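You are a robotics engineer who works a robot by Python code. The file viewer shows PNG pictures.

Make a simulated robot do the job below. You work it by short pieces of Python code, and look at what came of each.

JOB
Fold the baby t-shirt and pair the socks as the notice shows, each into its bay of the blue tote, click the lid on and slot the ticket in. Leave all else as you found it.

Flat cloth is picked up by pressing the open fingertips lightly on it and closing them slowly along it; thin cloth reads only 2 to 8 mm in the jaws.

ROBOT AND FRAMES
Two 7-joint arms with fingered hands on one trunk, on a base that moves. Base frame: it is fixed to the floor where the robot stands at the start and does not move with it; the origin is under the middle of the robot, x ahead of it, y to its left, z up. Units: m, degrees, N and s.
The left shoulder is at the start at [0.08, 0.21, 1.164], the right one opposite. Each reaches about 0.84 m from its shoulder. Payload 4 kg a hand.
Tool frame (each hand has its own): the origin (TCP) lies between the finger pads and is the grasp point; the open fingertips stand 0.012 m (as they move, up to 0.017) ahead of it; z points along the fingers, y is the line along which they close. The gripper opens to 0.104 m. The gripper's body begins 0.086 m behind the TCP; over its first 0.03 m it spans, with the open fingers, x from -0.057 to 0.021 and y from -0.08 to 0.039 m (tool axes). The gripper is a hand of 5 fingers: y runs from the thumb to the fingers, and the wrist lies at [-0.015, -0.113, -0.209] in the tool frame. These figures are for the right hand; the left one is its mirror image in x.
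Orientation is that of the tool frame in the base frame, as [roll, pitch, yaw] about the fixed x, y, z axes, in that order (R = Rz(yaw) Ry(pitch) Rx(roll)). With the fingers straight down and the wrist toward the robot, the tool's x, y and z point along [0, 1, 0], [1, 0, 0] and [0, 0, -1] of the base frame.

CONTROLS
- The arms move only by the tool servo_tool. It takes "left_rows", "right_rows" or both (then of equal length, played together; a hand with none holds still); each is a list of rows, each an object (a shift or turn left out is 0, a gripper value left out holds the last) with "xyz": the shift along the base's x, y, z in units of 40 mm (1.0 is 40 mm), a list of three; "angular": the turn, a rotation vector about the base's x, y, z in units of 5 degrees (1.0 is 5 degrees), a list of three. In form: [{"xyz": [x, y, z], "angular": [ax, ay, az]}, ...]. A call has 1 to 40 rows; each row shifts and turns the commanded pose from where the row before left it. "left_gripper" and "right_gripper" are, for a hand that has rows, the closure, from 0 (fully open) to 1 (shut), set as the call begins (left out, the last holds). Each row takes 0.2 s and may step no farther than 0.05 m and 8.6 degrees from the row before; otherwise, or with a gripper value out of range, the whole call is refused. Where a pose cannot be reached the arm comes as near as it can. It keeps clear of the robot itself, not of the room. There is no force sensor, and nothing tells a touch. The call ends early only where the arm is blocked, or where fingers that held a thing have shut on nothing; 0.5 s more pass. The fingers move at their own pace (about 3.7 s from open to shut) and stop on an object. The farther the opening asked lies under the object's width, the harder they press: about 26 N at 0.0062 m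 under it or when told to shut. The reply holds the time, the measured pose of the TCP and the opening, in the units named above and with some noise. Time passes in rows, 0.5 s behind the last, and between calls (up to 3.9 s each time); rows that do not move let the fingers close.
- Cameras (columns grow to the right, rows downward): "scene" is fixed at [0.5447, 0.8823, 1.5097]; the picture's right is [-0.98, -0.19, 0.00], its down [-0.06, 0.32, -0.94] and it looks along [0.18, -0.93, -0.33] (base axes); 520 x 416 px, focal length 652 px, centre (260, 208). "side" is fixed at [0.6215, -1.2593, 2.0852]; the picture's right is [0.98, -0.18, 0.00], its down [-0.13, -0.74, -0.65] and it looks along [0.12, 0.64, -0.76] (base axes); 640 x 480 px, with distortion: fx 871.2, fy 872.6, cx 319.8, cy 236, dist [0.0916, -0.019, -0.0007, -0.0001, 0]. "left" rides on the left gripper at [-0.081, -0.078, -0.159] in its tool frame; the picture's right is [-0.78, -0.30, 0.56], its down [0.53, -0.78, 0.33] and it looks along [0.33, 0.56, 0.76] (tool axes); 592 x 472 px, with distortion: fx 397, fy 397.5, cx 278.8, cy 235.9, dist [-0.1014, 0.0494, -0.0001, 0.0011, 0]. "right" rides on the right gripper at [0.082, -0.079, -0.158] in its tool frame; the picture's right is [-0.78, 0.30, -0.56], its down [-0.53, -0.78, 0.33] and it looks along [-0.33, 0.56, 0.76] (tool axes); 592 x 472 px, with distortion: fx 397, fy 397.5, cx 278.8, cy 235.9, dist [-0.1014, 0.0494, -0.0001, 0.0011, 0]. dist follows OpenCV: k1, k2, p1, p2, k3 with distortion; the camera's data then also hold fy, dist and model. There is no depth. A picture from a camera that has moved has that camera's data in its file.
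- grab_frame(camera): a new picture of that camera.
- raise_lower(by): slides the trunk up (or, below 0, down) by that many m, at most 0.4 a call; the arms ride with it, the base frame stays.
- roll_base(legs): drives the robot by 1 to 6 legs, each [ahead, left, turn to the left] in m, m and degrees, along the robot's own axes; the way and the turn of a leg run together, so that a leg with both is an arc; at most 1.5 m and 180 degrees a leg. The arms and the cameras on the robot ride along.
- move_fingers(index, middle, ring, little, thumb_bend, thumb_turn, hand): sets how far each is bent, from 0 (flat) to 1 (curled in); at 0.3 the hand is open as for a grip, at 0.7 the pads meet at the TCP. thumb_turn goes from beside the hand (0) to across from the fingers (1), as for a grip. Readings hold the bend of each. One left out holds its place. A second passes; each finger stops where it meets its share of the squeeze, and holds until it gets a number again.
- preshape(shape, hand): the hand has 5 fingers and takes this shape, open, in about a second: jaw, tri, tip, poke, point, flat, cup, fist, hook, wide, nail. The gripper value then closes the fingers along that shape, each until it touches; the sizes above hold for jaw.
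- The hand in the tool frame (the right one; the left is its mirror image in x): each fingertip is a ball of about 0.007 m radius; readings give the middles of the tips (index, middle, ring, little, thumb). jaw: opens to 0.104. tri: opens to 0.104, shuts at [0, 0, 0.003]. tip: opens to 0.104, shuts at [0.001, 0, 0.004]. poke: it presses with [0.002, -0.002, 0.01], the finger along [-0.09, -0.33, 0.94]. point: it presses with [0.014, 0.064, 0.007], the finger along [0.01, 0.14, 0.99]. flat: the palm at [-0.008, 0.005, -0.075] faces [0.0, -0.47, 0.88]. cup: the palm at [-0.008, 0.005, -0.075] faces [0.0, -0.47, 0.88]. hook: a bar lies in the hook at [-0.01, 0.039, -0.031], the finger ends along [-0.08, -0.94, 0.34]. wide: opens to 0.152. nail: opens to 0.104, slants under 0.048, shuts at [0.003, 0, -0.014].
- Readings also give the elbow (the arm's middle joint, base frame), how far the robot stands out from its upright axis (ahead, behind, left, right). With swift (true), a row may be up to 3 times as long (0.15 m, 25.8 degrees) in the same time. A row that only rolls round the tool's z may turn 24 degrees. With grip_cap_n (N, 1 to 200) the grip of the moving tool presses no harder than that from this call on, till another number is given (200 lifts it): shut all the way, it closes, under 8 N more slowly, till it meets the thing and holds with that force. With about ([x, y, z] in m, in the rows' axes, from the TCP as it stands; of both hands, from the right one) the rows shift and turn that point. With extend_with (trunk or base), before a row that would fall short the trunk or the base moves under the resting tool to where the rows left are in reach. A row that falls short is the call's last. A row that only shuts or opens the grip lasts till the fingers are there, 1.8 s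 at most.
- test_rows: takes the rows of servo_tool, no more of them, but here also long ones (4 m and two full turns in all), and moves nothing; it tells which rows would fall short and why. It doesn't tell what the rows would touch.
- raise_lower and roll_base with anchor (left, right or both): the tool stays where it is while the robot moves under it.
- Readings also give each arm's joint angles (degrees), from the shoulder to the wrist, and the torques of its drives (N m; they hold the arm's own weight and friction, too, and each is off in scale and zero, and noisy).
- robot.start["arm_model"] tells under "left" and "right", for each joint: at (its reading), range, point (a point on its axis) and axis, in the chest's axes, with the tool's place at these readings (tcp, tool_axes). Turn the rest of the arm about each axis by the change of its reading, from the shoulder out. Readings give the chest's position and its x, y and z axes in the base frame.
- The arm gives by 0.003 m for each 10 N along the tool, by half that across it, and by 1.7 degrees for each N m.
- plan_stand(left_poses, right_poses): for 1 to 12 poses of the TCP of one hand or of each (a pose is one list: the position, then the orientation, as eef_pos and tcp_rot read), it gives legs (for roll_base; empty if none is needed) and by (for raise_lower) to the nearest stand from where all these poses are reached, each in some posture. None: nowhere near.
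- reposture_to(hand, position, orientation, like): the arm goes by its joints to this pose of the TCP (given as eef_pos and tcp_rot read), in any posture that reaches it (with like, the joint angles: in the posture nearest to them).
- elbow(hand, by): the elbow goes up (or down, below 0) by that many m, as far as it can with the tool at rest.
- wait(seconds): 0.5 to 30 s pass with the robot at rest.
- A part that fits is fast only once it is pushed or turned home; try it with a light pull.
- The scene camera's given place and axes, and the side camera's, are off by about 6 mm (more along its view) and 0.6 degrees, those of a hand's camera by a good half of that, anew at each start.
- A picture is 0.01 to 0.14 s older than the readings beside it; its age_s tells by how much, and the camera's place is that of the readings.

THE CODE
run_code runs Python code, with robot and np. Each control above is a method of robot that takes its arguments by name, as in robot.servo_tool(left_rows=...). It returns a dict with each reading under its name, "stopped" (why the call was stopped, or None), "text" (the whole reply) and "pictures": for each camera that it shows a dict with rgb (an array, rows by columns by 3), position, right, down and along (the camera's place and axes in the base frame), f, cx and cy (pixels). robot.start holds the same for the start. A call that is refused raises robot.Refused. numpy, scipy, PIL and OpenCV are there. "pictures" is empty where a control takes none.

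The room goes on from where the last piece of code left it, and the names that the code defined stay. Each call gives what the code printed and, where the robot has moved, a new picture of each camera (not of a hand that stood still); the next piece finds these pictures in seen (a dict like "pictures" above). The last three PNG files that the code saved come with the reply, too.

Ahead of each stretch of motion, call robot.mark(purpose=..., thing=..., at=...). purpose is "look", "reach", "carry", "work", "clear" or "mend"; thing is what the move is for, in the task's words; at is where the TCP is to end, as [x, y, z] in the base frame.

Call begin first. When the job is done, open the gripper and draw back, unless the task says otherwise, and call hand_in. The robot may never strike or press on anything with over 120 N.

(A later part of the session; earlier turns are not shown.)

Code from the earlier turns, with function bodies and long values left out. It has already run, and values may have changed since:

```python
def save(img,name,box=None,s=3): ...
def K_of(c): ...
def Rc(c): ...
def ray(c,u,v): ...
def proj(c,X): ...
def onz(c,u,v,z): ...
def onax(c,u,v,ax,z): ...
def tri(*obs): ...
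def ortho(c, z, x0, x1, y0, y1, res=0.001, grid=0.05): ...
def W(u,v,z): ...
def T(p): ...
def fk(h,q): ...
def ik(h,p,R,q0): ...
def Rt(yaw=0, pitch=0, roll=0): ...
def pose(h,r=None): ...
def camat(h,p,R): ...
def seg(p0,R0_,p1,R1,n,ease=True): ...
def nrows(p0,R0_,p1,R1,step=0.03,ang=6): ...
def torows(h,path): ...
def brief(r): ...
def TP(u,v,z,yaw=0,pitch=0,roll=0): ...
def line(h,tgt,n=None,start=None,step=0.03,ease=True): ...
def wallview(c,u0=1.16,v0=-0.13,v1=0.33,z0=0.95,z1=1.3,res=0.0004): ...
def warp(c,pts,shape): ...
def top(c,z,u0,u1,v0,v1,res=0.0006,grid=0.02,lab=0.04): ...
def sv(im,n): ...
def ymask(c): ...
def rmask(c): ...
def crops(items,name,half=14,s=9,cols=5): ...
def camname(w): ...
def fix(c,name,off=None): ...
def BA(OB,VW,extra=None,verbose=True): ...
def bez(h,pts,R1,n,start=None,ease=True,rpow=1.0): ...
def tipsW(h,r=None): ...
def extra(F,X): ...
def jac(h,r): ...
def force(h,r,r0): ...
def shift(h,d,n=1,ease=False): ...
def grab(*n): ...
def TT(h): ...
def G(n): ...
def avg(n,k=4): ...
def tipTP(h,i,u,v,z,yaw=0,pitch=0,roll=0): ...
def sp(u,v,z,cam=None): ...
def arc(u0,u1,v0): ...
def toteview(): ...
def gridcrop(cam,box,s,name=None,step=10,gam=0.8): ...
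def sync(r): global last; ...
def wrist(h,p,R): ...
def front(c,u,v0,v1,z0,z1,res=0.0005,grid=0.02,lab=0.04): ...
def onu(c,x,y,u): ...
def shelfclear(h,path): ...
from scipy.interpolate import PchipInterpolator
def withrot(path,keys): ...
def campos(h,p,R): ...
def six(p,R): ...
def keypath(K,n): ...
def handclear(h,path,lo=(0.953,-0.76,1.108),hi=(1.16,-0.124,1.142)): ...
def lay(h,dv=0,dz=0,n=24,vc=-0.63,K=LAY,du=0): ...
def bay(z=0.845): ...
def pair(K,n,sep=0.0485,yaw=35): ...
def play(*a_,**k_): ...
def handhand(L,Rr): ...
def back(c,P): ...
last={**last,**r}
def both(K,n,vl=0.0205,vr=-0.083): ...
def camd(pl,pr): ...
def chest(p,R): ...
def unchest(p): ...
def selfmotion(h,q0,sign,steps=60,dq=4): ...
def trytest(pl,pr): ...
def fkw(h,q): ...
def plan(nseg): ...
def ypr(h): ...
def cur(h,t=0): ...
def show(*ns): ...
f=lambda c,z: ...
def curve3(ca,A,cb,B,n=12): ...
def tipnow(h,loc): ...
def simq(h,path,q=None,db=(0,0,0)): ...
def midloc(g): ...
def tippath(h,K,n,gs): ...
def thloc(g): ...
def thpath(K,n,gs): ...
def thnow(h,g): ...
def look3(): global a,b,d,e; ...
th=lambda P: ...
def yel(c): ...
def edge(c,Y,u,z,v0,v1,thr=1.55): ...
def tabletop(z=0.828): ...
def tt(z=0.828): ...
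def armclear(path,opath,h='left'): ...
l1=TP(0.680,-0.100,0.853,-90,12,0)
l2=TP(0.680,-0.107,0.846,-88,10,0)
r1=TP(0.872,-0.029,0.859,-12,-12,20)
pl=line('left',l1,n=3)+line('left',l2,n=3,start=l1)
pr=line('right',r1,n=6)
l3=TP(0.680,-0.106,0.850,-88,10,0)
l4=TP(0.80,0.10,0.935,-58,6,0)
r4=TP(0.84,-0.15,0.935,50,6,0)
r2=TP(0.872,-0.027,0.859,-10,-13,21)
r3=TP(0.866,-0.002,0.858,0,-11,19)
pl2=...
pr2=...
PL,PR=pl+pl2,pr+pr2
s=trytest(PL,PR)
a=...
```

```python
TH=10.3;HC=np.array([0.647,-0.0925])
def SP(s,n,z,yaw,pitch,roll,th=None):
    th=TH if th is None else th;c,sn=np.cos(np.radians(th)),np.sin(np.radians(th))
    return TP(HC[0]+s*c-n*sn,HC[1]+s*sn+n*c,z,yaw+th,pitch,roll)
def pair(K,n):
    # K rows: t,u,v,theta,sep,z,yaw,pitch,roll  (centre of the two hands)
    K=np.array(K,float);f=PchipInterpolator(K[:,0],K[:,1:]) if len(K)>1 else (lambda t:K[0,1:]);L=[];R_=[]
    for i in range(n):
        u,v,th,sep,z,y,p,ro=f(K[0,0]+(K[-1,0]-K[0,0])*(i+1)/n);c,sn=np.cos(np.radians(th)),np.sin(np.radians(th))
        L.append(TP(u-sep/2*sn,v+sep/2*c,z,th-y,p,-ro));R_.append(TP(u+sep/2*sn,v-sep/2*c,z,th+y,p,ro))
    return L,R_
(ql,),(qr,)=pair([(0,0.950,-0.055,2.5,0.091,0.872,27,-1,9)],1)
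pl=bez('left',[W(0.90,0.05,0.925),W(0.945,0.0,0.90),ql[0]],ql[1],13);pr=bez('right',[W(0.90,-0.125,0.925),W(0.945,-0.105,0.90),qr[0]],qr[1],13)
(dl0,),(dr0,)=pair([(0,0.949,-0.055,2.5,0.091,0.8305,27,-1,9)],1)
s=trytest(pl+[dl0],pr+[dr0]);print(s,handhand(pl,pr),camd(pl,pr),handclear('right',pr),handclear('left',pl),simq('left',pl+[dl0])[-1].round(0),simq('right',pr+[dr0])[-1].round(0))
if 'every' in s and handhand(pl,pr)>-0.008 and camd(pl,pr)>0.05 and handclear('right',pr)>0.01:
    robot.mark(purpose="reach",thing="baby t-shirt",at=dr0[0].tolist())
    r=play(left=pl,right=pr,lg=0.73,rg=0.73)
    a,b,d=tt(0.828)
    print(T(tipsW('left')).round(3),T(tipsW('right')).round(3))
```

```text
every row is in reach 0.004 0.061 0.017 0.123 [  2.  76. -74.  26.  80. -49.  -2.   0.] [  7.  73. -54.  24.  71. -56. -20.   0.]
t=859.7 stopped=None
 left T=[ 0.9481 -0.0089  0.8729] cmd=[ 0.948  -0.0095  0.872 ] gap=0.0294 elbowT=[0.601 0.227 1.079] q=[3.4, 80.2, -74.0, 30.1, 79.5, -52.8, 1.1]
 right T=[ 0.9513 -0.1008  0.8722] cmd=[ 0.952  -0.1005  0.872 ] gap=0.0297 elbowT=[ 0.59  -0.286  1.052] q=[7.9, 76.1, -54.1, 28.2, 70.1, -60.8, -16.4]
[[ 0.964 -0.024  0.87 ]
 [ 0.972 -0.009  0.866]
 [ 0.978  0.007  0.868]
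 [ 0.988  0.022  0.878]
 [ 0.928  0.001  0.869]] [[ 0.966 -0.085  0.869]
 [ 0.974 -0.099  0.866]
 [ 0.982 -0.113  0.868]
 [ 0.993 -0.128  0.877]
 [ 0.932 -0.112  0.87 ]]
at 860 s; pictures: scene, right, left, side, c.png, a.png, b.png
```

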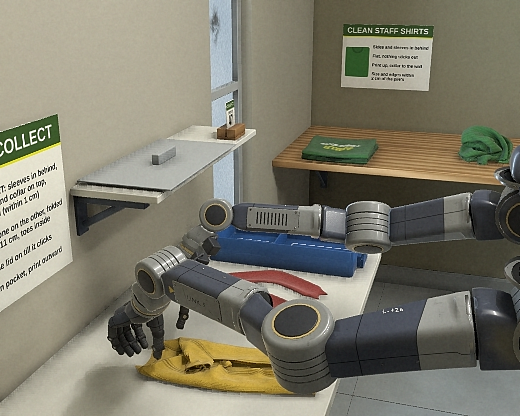

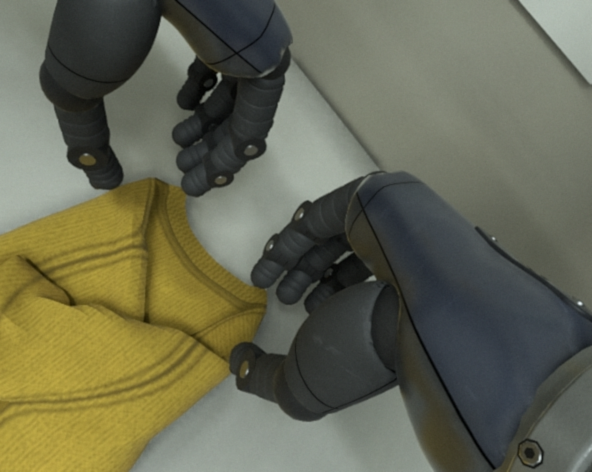

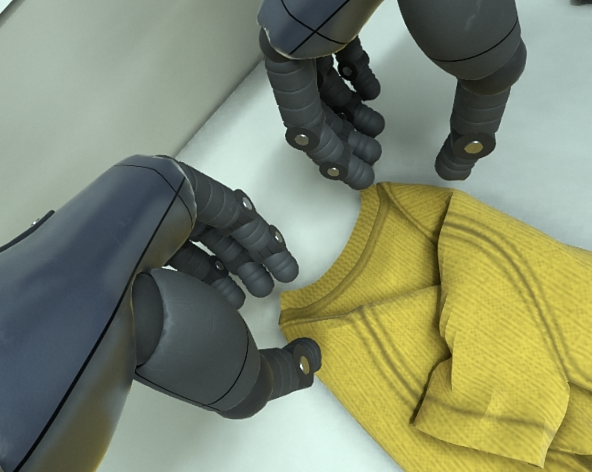

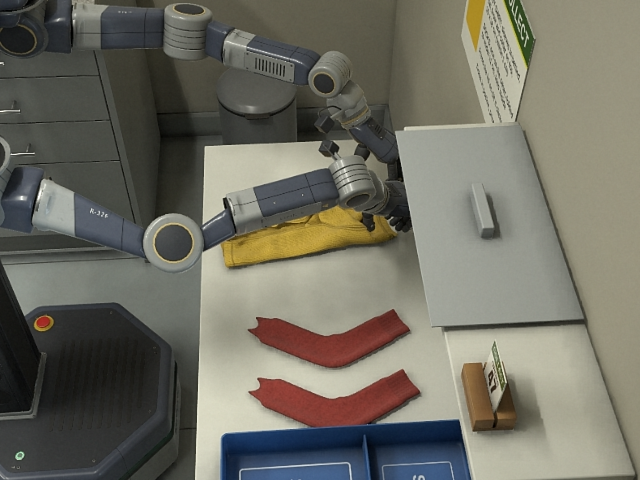

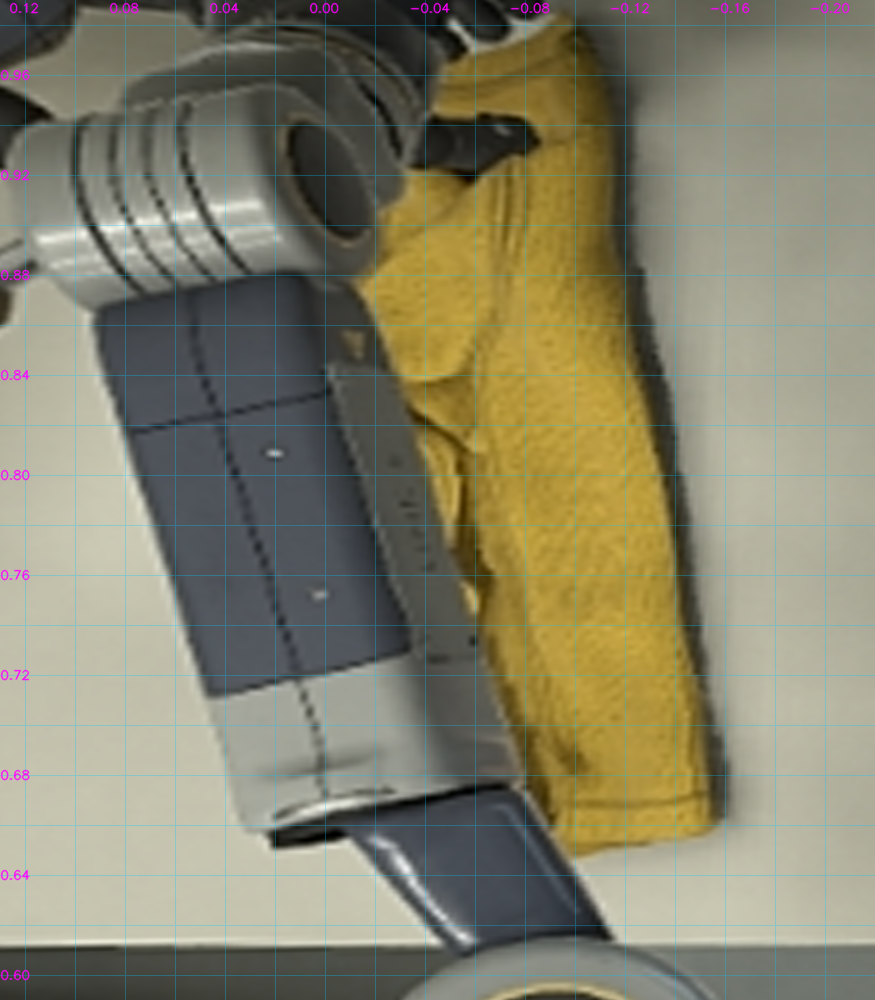

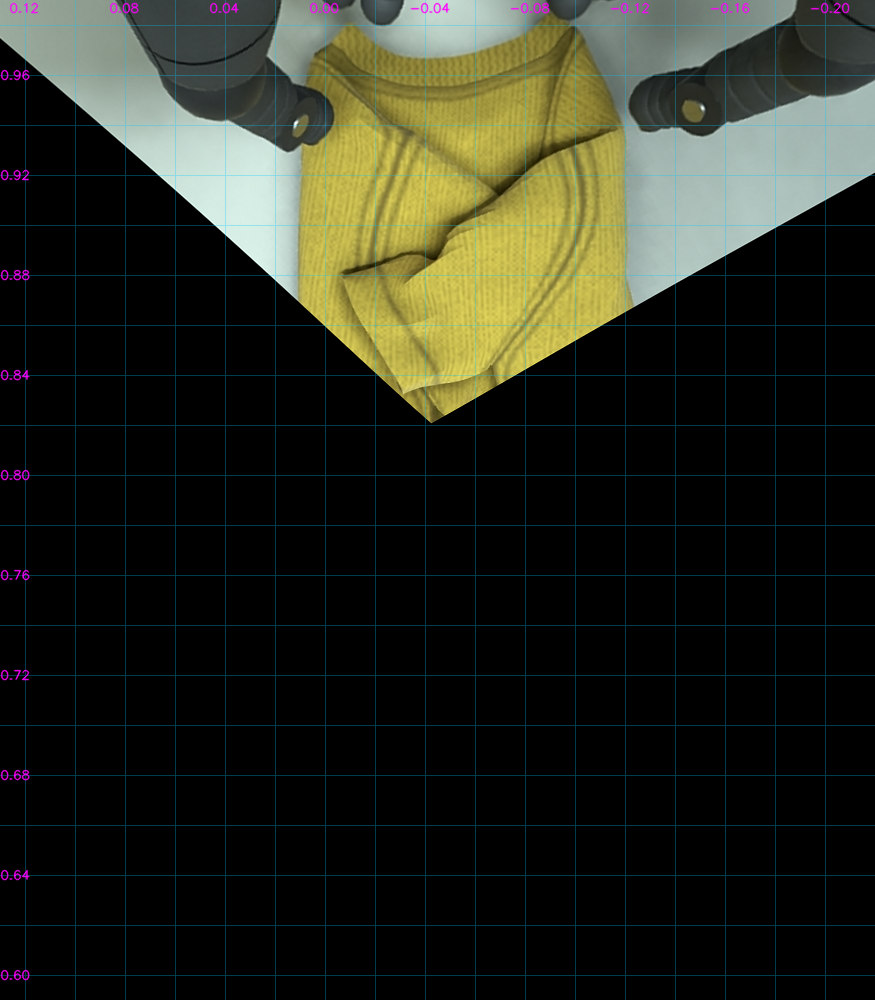

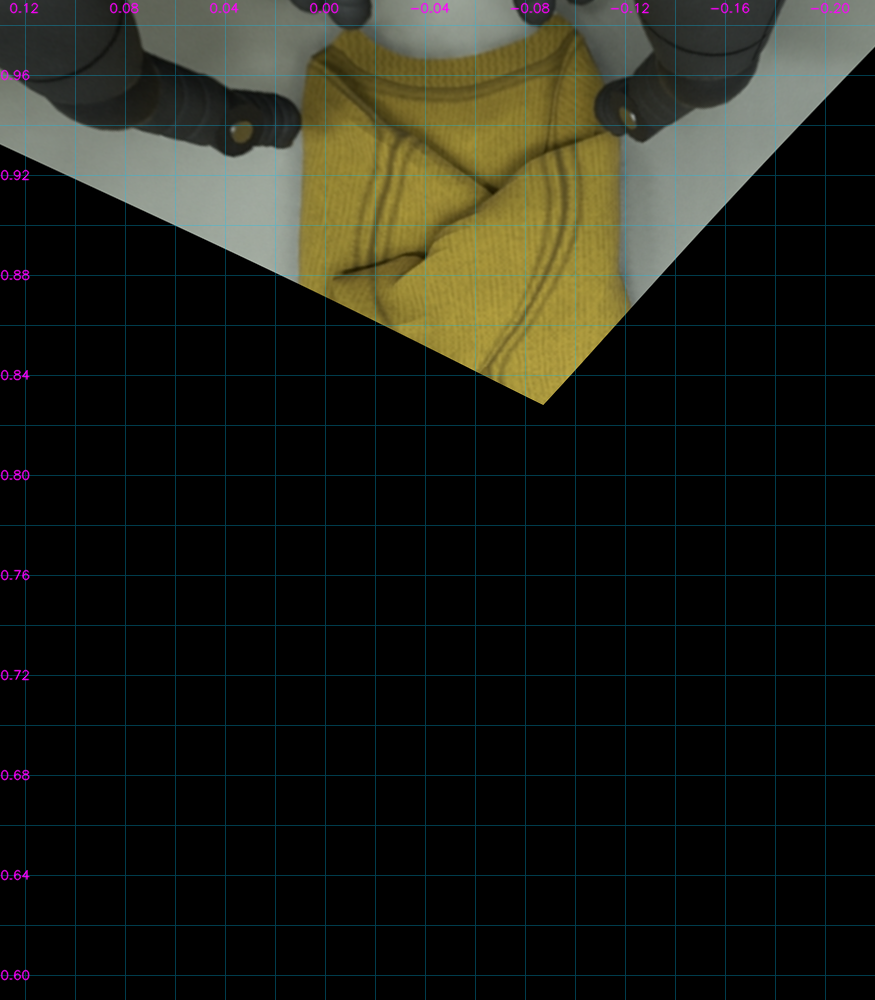

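```python
ref=dict(last)
dl0=TP(0.946,-0.0100,0.8308,-24,-1,-9);dr0=TP(0.950,-0.0970,0.8308,27,-1,10)
l0=TP(0.9375,-0.0110,0.8305,-24,-1,-9);r0=TP(0.9415,-0.0968,0.8305,27,-1,10)
dl=line('left',dl0,n=6);dr=line('right',dr0,n=6)
cl=line('left',l0,n=4,start=dl0,ease=False)+[l0]*3;cr=line('right',r0,n=4,start=dr0,ease=False)+[r0]*3
s=trytest(dl+cl,dr+cr);print(s,handhand(dl+cl,dr+cr),camd(dl+cl,dr+cr))
if 'every' in s and camd(dl+cl,dr+cr)>=0.05:
    r=play(left=dl,right=dr)
    for h in('left','right'):print(h,force(h,r,ref).round(1),T(tipsW(h)).round(3))
    a0,b0=avg('left',2),avg('right',2)
    r=play(left=cl,right=cr,lg=1,rg=1)
    a,b=avg('left',2),avg('right',2)
    save(np.hstack([a0['rgb'][100:420,200:520],b0['rgb'][100:420,40:360]]),'b.png',None,2.2)
    save(np.hstack([a['rgb'][100:420,200:520],b['rgb'][100:420,40:360]]),'c.png',None,2.2)
```

```text
every row is in reach -0.003 0.053
t=861.3 stopped=None
 left T=[ 0.9455 -0.0083  0.8348] cmd=[ 0.946  -0.01    0.8308] gap=0.0297 elbowT=[0.596 0.222 1.059] q=[2.6, 76.2, -73.5, 28.3, 78.1, -49.1, -0.1]
 right T=[ 0.9492 -0.0973  0.8346] cmd=[ 0.95   -0.097   0.8308] gap=0.03 elbowT=[ 0.584 -0.282  1.032] q=[7.5, 72.1, -53.5, 27.5, 68.8, -56.2, -15.7]
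left [0.  0.8 4.1] [[ 0.962 -0.023  0.832]
 [ 0.969 -0.007  0.829]
 [ 0.975  0.008  0.83 ]
 [ 0.985  0.023  0.84 ]
 [ 0.925  0.001  0.831]]
right [-1.1 -0.6  5.7] [[ 0.965 -0.082  0.831]
 [ 0.972 -0.097  0.829]
 [ 0.98  -0.111  0.83 ]
 [ 0.99  -0.126  0.839]
 [ 0.929 -0.108  0.832]]
t=863.2 stopped=None
 left T=[ 0.9377 -0.0098  0.8356] cmd=[ 0.9375 -0.011   0.8305] gap=0.0 elbowT=[0.595 0.232 1.056] q=[4.4, 75.7, -74.4, 32.6, 76.5, -49.2, 3.1]
 right T=[ 0.9418 -0.0963  0.8356] cmd=[ 0.9415 -0.0968  0.8305] gap=0.0 elbowT=[ 0.58  -0.29   1.026] q=[9.2, 70.8, -54.2, 31.7, 67.6, -56.8, -13.4]
at 864 s; pictures: scene, right, left, side, b.png, c.png
```

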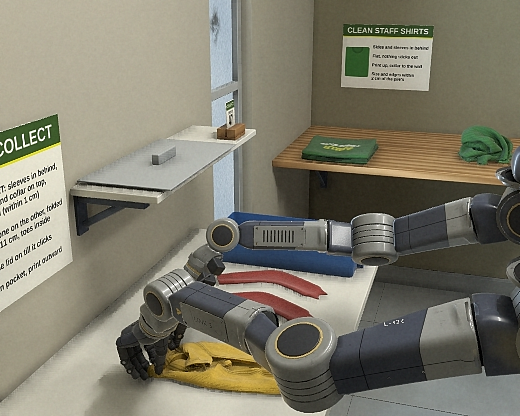

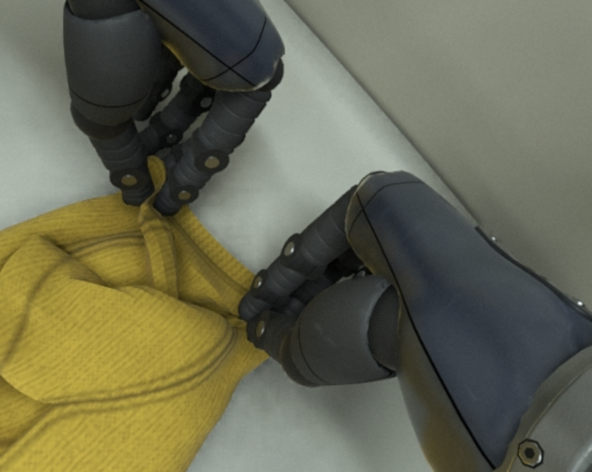

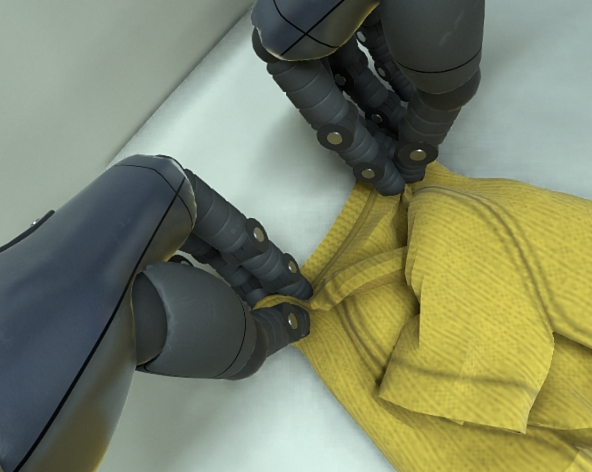

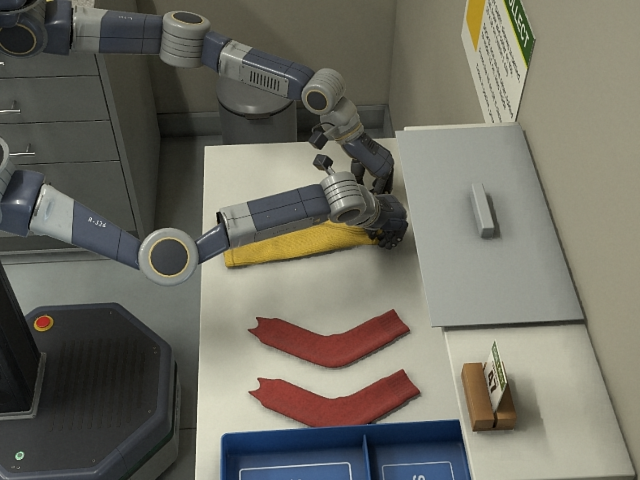

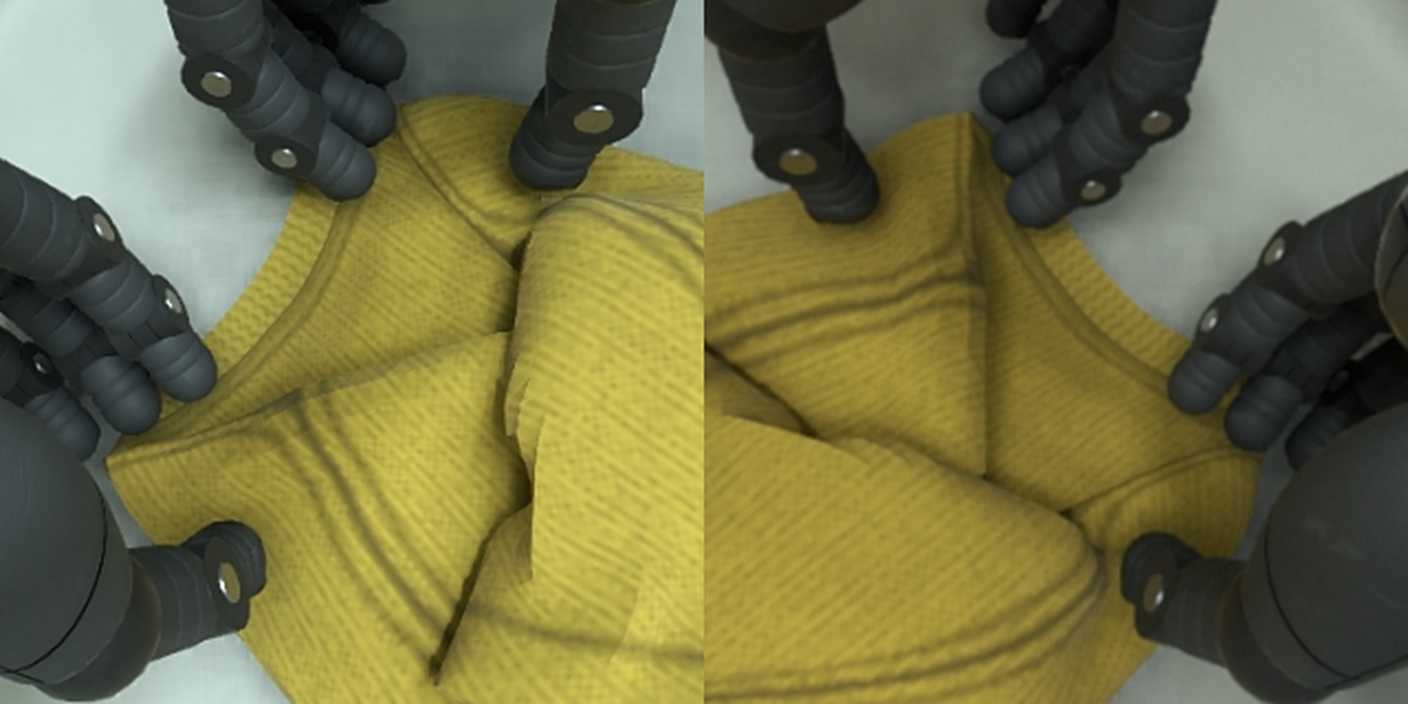

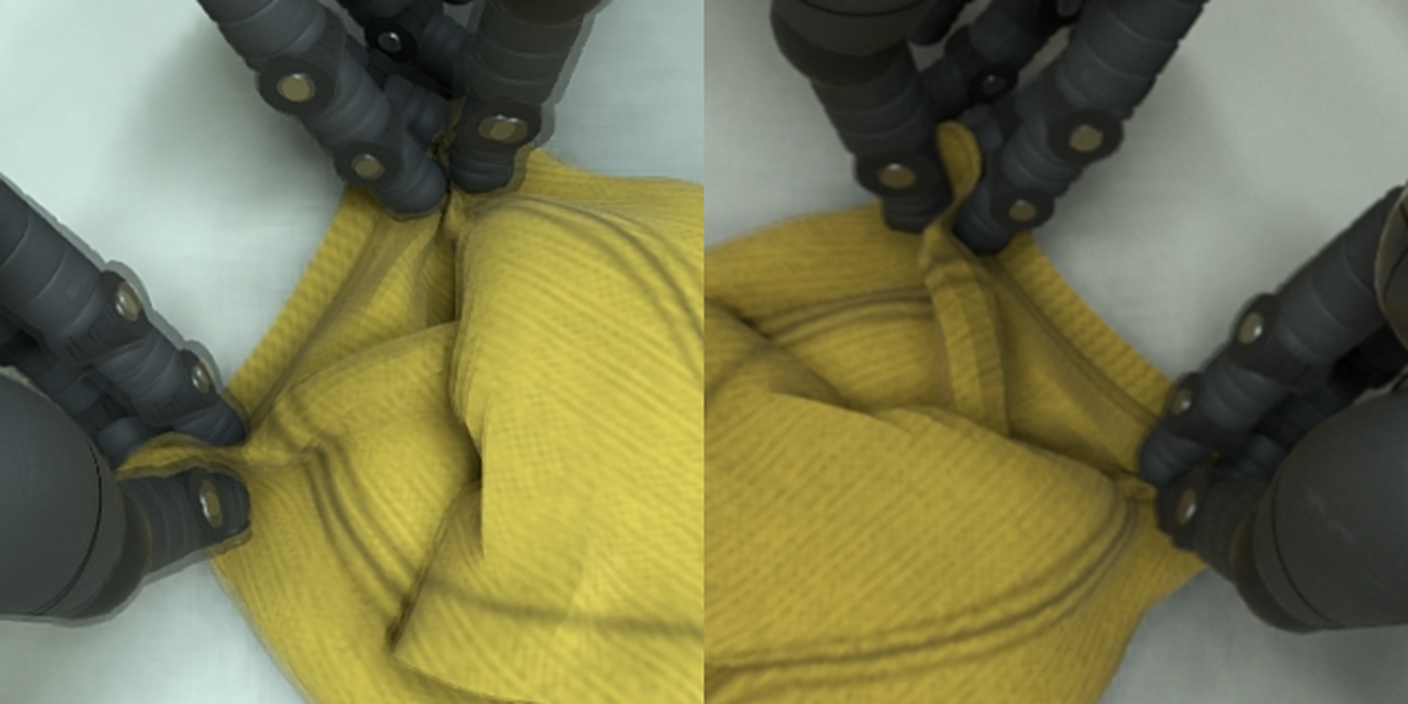

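```python
K=[(0,0.9396,-0.0539,2.7,0.086,0.8305,25.5,-1,9.5),(2,0.937,-0.0535,3,0.087,0.852,26,0,9.5),(5,0.920,-0.0515,5,0.088,0.876,26,3,9.5)]
pl,pr=pair(K,6)
s=trytest(pl,pr);print(s,handhand(pl,pr),camd(pl,pr),handclear('right',pr))
if 'every' in s and camd(pl,pr)>=0.05:
    robot.mark(purpose="work",thing="baby t-shirt",at=pr[-1][0].tolist())
    r=play(left=pl,right=pr)
    a,b,d,e=avg('left',2),avg('right',2),avg('side',5),avg('scene',5)
    save(np.hstack([a['rgb'][100:460,200:560],b['rgb'][100:460,0:360]]),'c.png',None,2.0)
    save(e['rgb'],'b.png',(110,310,260,416),7);save(d['rgb'],'a.png',(290,160,420,270),8)
```

```text
every row is in reach -0.001 0.055 0.041
t=865.4 stopped=None
 left T=[ 0.9155 -0.0055  0.8768] cmd=[ 0.9162 -0.0077  0.876 ] gap=0.0 elbowT=[0.587 0.281 1.067] q=[14.3, 77.7, -79.5, 52.7, 69.6, -49.8, 21.1]
 right T=[ 0.9226 -0.096   0.8764] cmd=[ 0.9238 -0.0953  0.876 ] gap=0.0 elbowT=[ 0.569 -0.324  1.022] q=[16.4, 70.0, -56.8, 46.8, 68.0, -60.0, -8.9]
at 865 s; pictures: scene, right, left, side, c.png, b.png, a.png
```

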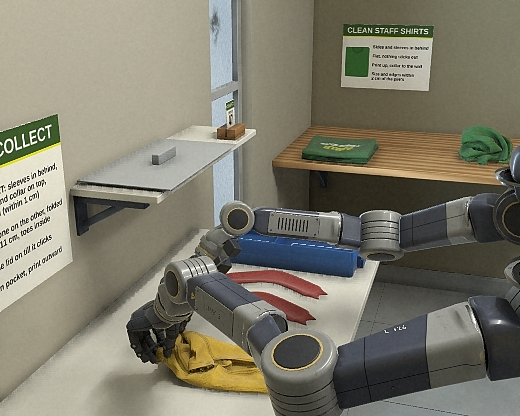

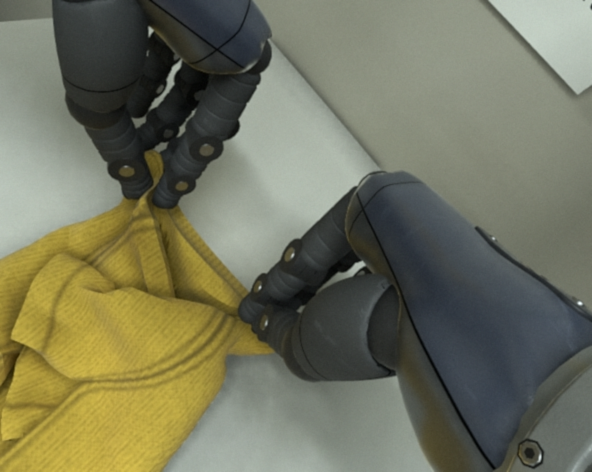

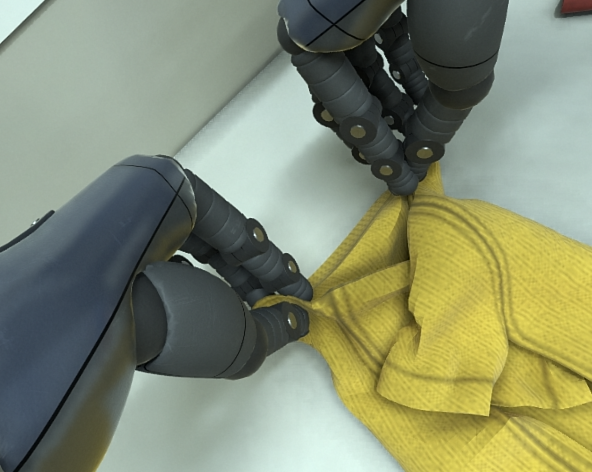

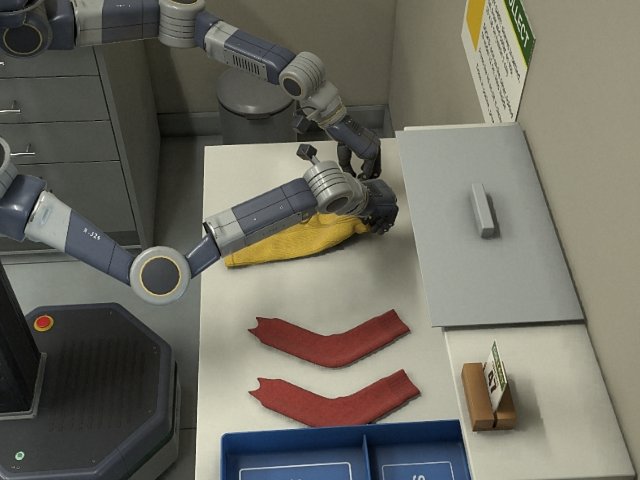

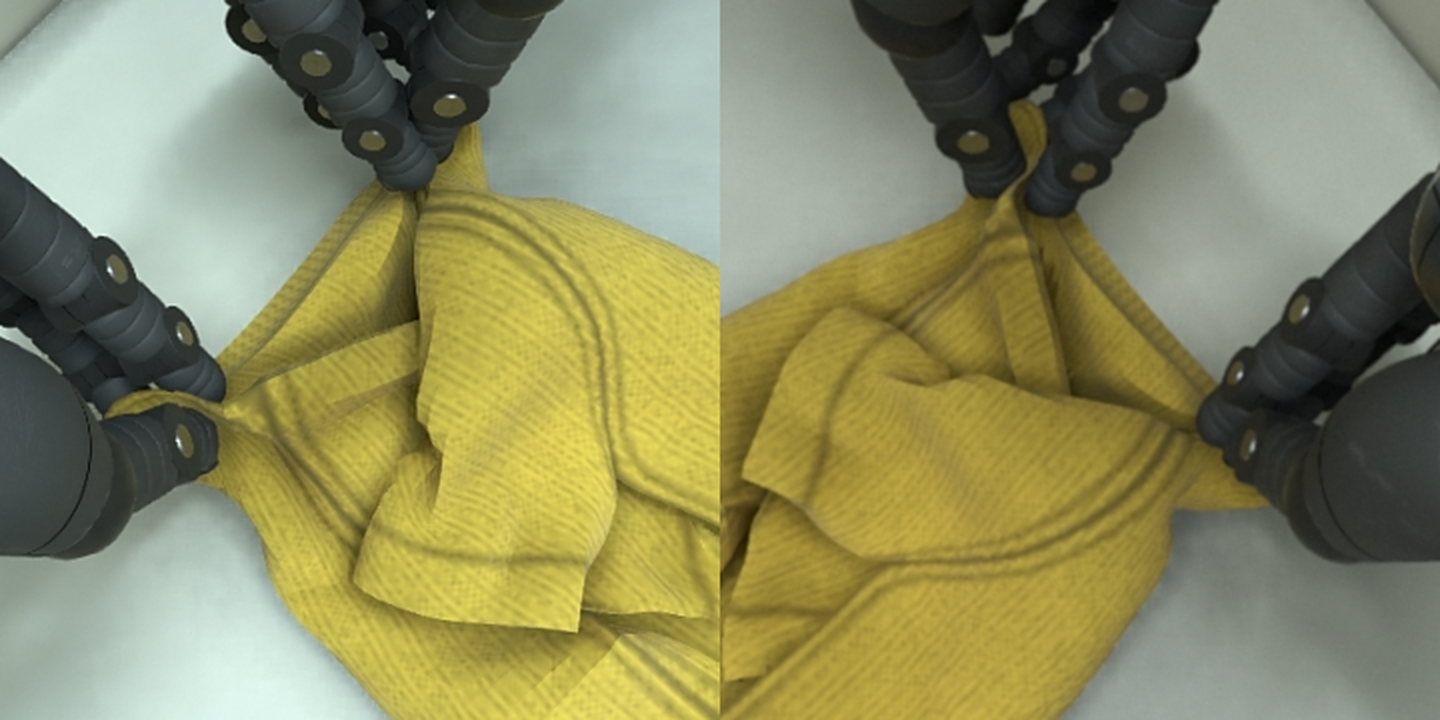

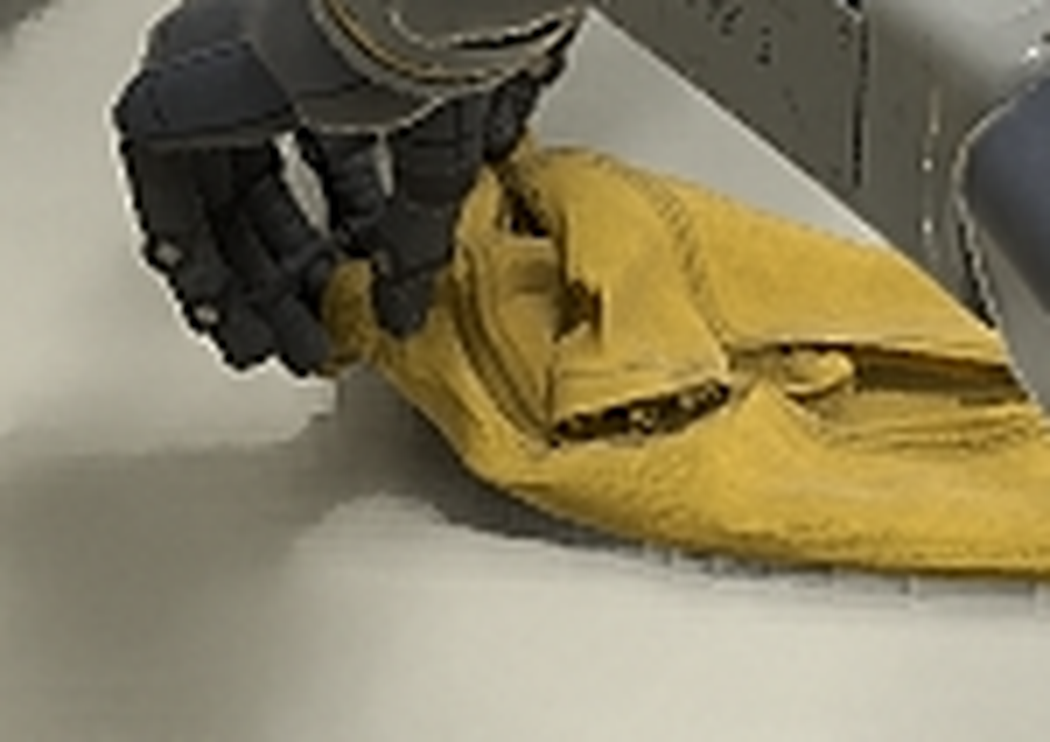

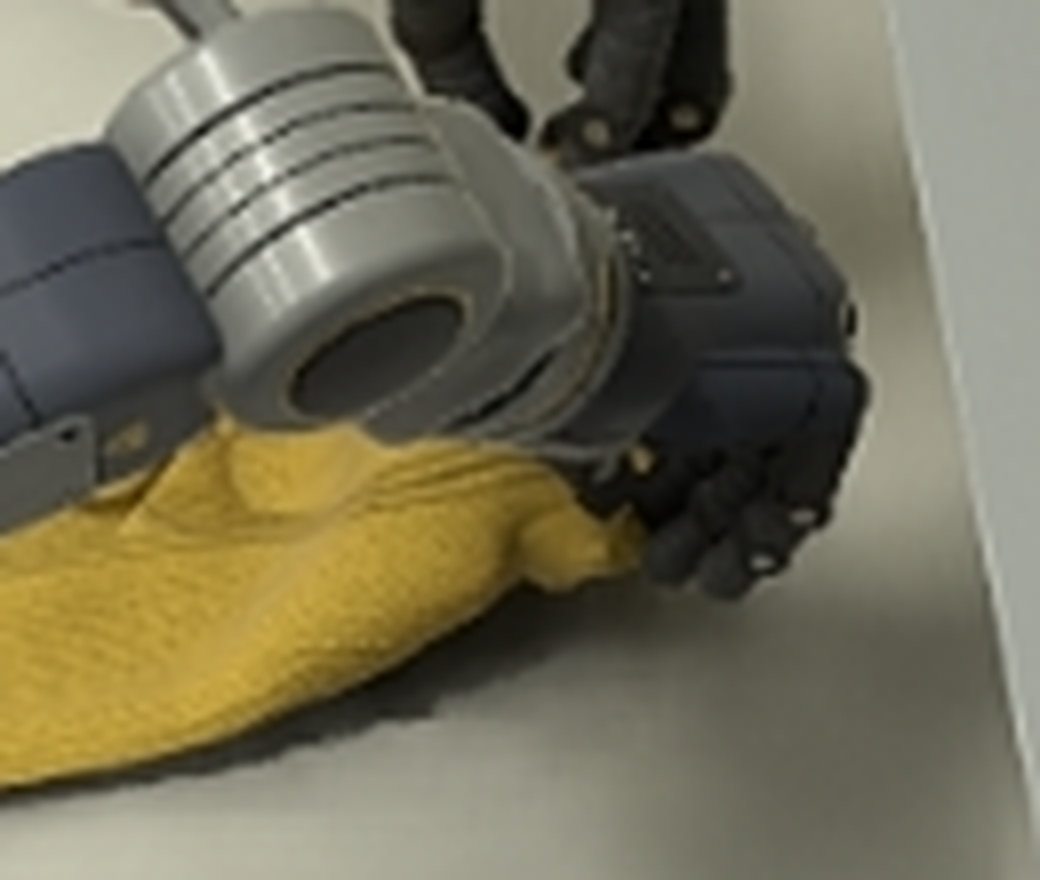

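```python
a,b,d=avg('left',8),avg('right',8),avg('side',10)
sv(np.hstack([gridcrop(a,(360,120,470,230),7,step=1000,gam=0.65),gridcrop(b,(200,270,310,380),7,step=1000,gam=0.6)]),'a.png')
gridcrop(d,(345,200,395,245),18,'b.png',step=1000,gam=0.6)
for h in('left','right'):print(h,last[h+'_fingertips'],last[h+'_bend'])
```

```text
left [[-0.0068, 0.0065, 0.0056], [0.0095, 0.0056, 0.0029], [0.0274, 0.0001, 0.0008], [0.0437, 0.0022, -0.0117], [-0.0004, -0.0049, 0.003]] [0.67, 0.71, 0.72, 0.72, 0.7, 1.0]
right [[0.0058, 0.0005, 0.0039], [-0.0099, 0.0075, 0.0068], [-0.0273, -0.0015, 0.0008], [-0.0436, 0.0014, -0.0117], [-0.002, -0.0001, 0.0]] [0.71, 0.67, 0.72, 0.72, 0.72, 1.0]
at 865 s; pictures: a.png, b.png
```

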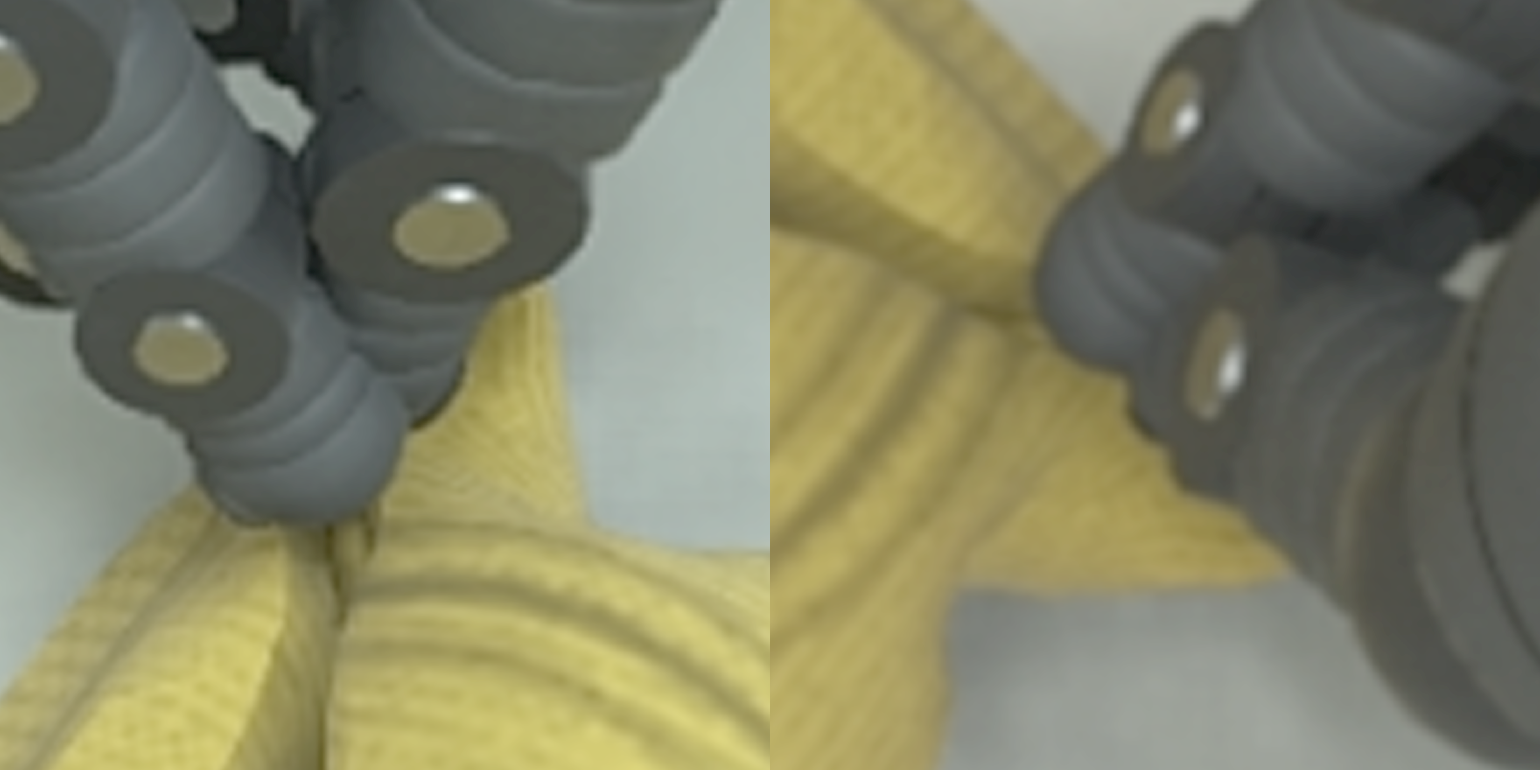

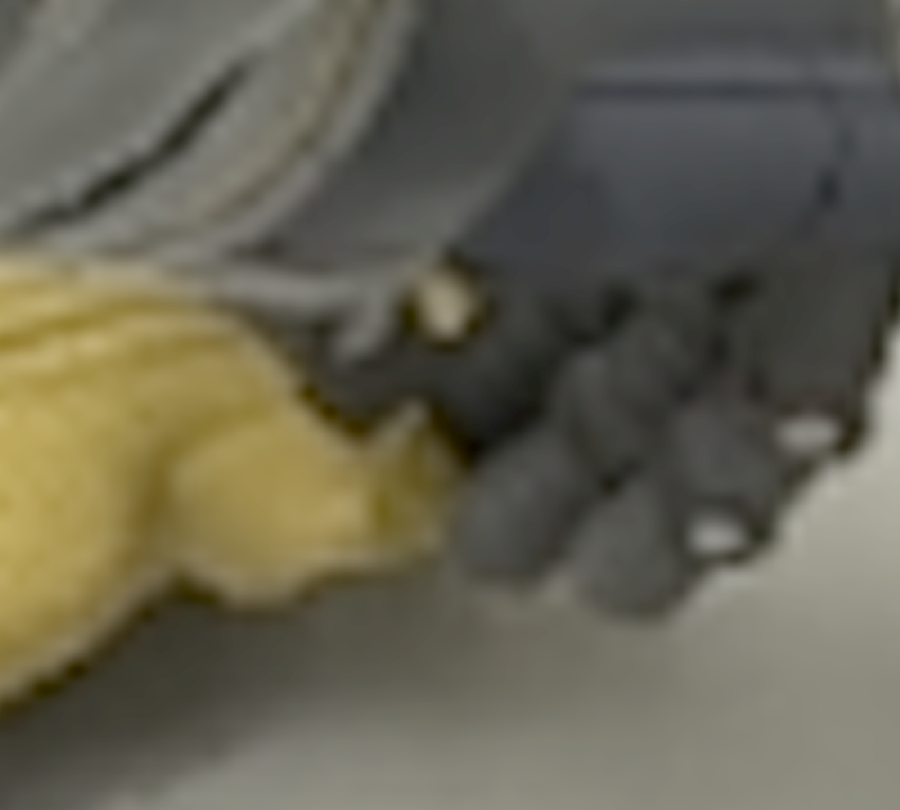

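```python
b_prev=b;a_prev=a
def axis(s): return HC[0]+s*np.cos(np.radians(TH)),HC[1]+s*np.sin(np.radians(TH))
K=[(0,0.920,-0.0515,5,0.088,0.876,26,3,9.5),(1,0.893,-0.050,7.5,0.088,0.892,25,8,9.5),(2,*axis(0.215),10.3,0.088,0.899,24,16,9.5)]
pl,pr=pair(K,8)
s=trytest(pl,pr);print(s,handhand(pl,pr),camd(pl,pr),simq('left',pl)[-1].round(0),simq('right',pr)[-1].round(0))
if 'every' in s and camd(pl,pr)>=0.05:
    r=play(left=pl,right=pr)
    a,b,d,e=avg('left',4),avg('right',4),avg('side',5),avg('scene',5)
    save(np.hstack([a['rgb'][100:460,200:560],b['rgb'][100:460,0:360]]),'c.png',None,2.0)
    save(e['rgb'],'b.png',(130,300,300,416),6);save(d['rgb'],'a.png',(210,150,400,280),6)
    for h in('left','right'):print(h,last[h+'_fingertips'],last[h+'_bend'])
```

```text
every row is in reach 0.01 0.066 [ 26.  71. -84.  86.  34. -54.  60.   0.] [ 32.  57. -59.  76.  62. -55.  -3.   0.]
t=867.5 stopped=None
 left T=[ 0.85   -0.0084  0.9002] cmd=[ 0.8507 -0.0108  0.899 ] gap=0.0 elbowT=[0.555 0.338 1.05 ] q=[26.8, 73.8, -86.4, 86.0, 35.4, -52.3, 62.1]
 right T=[ 0.8655 -0.0973  0.8996] cmd=[ 0.8664 -0.0973  0.899 ] gap=0.0 elbowT=[ 0.509 -0.376  0.967] q=[31.9, 57.9, -59.3, 76.1, 62.1, -55.0, -3.2]
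left [[-0.0085, 0.0067, 0.0054], [0.0095, 0.0056, 0.0029], [0.0274, 0.0001, 0.0008], [0.0437, 0.0022, -0.0117], [-0.0004, -0.0049, 0.003]] [0.67, 0.71, 0.72, 0.72, 0.7, 1.0]
right [[0.0058, 0.0005, 0.0039], [-0.0099, 0.0075, 0.0068], [-0.0273, -0.0015, 0.0008], [-0.0436, 0.0014, -0.0117], [-0.002, -0.0001, 0.0]] [0.71, 0.67, 0.72, 0.72, 0.72, 1.0]
at 868 s; pictures: scene, right, left, side, c.png, b.png, a.png
```

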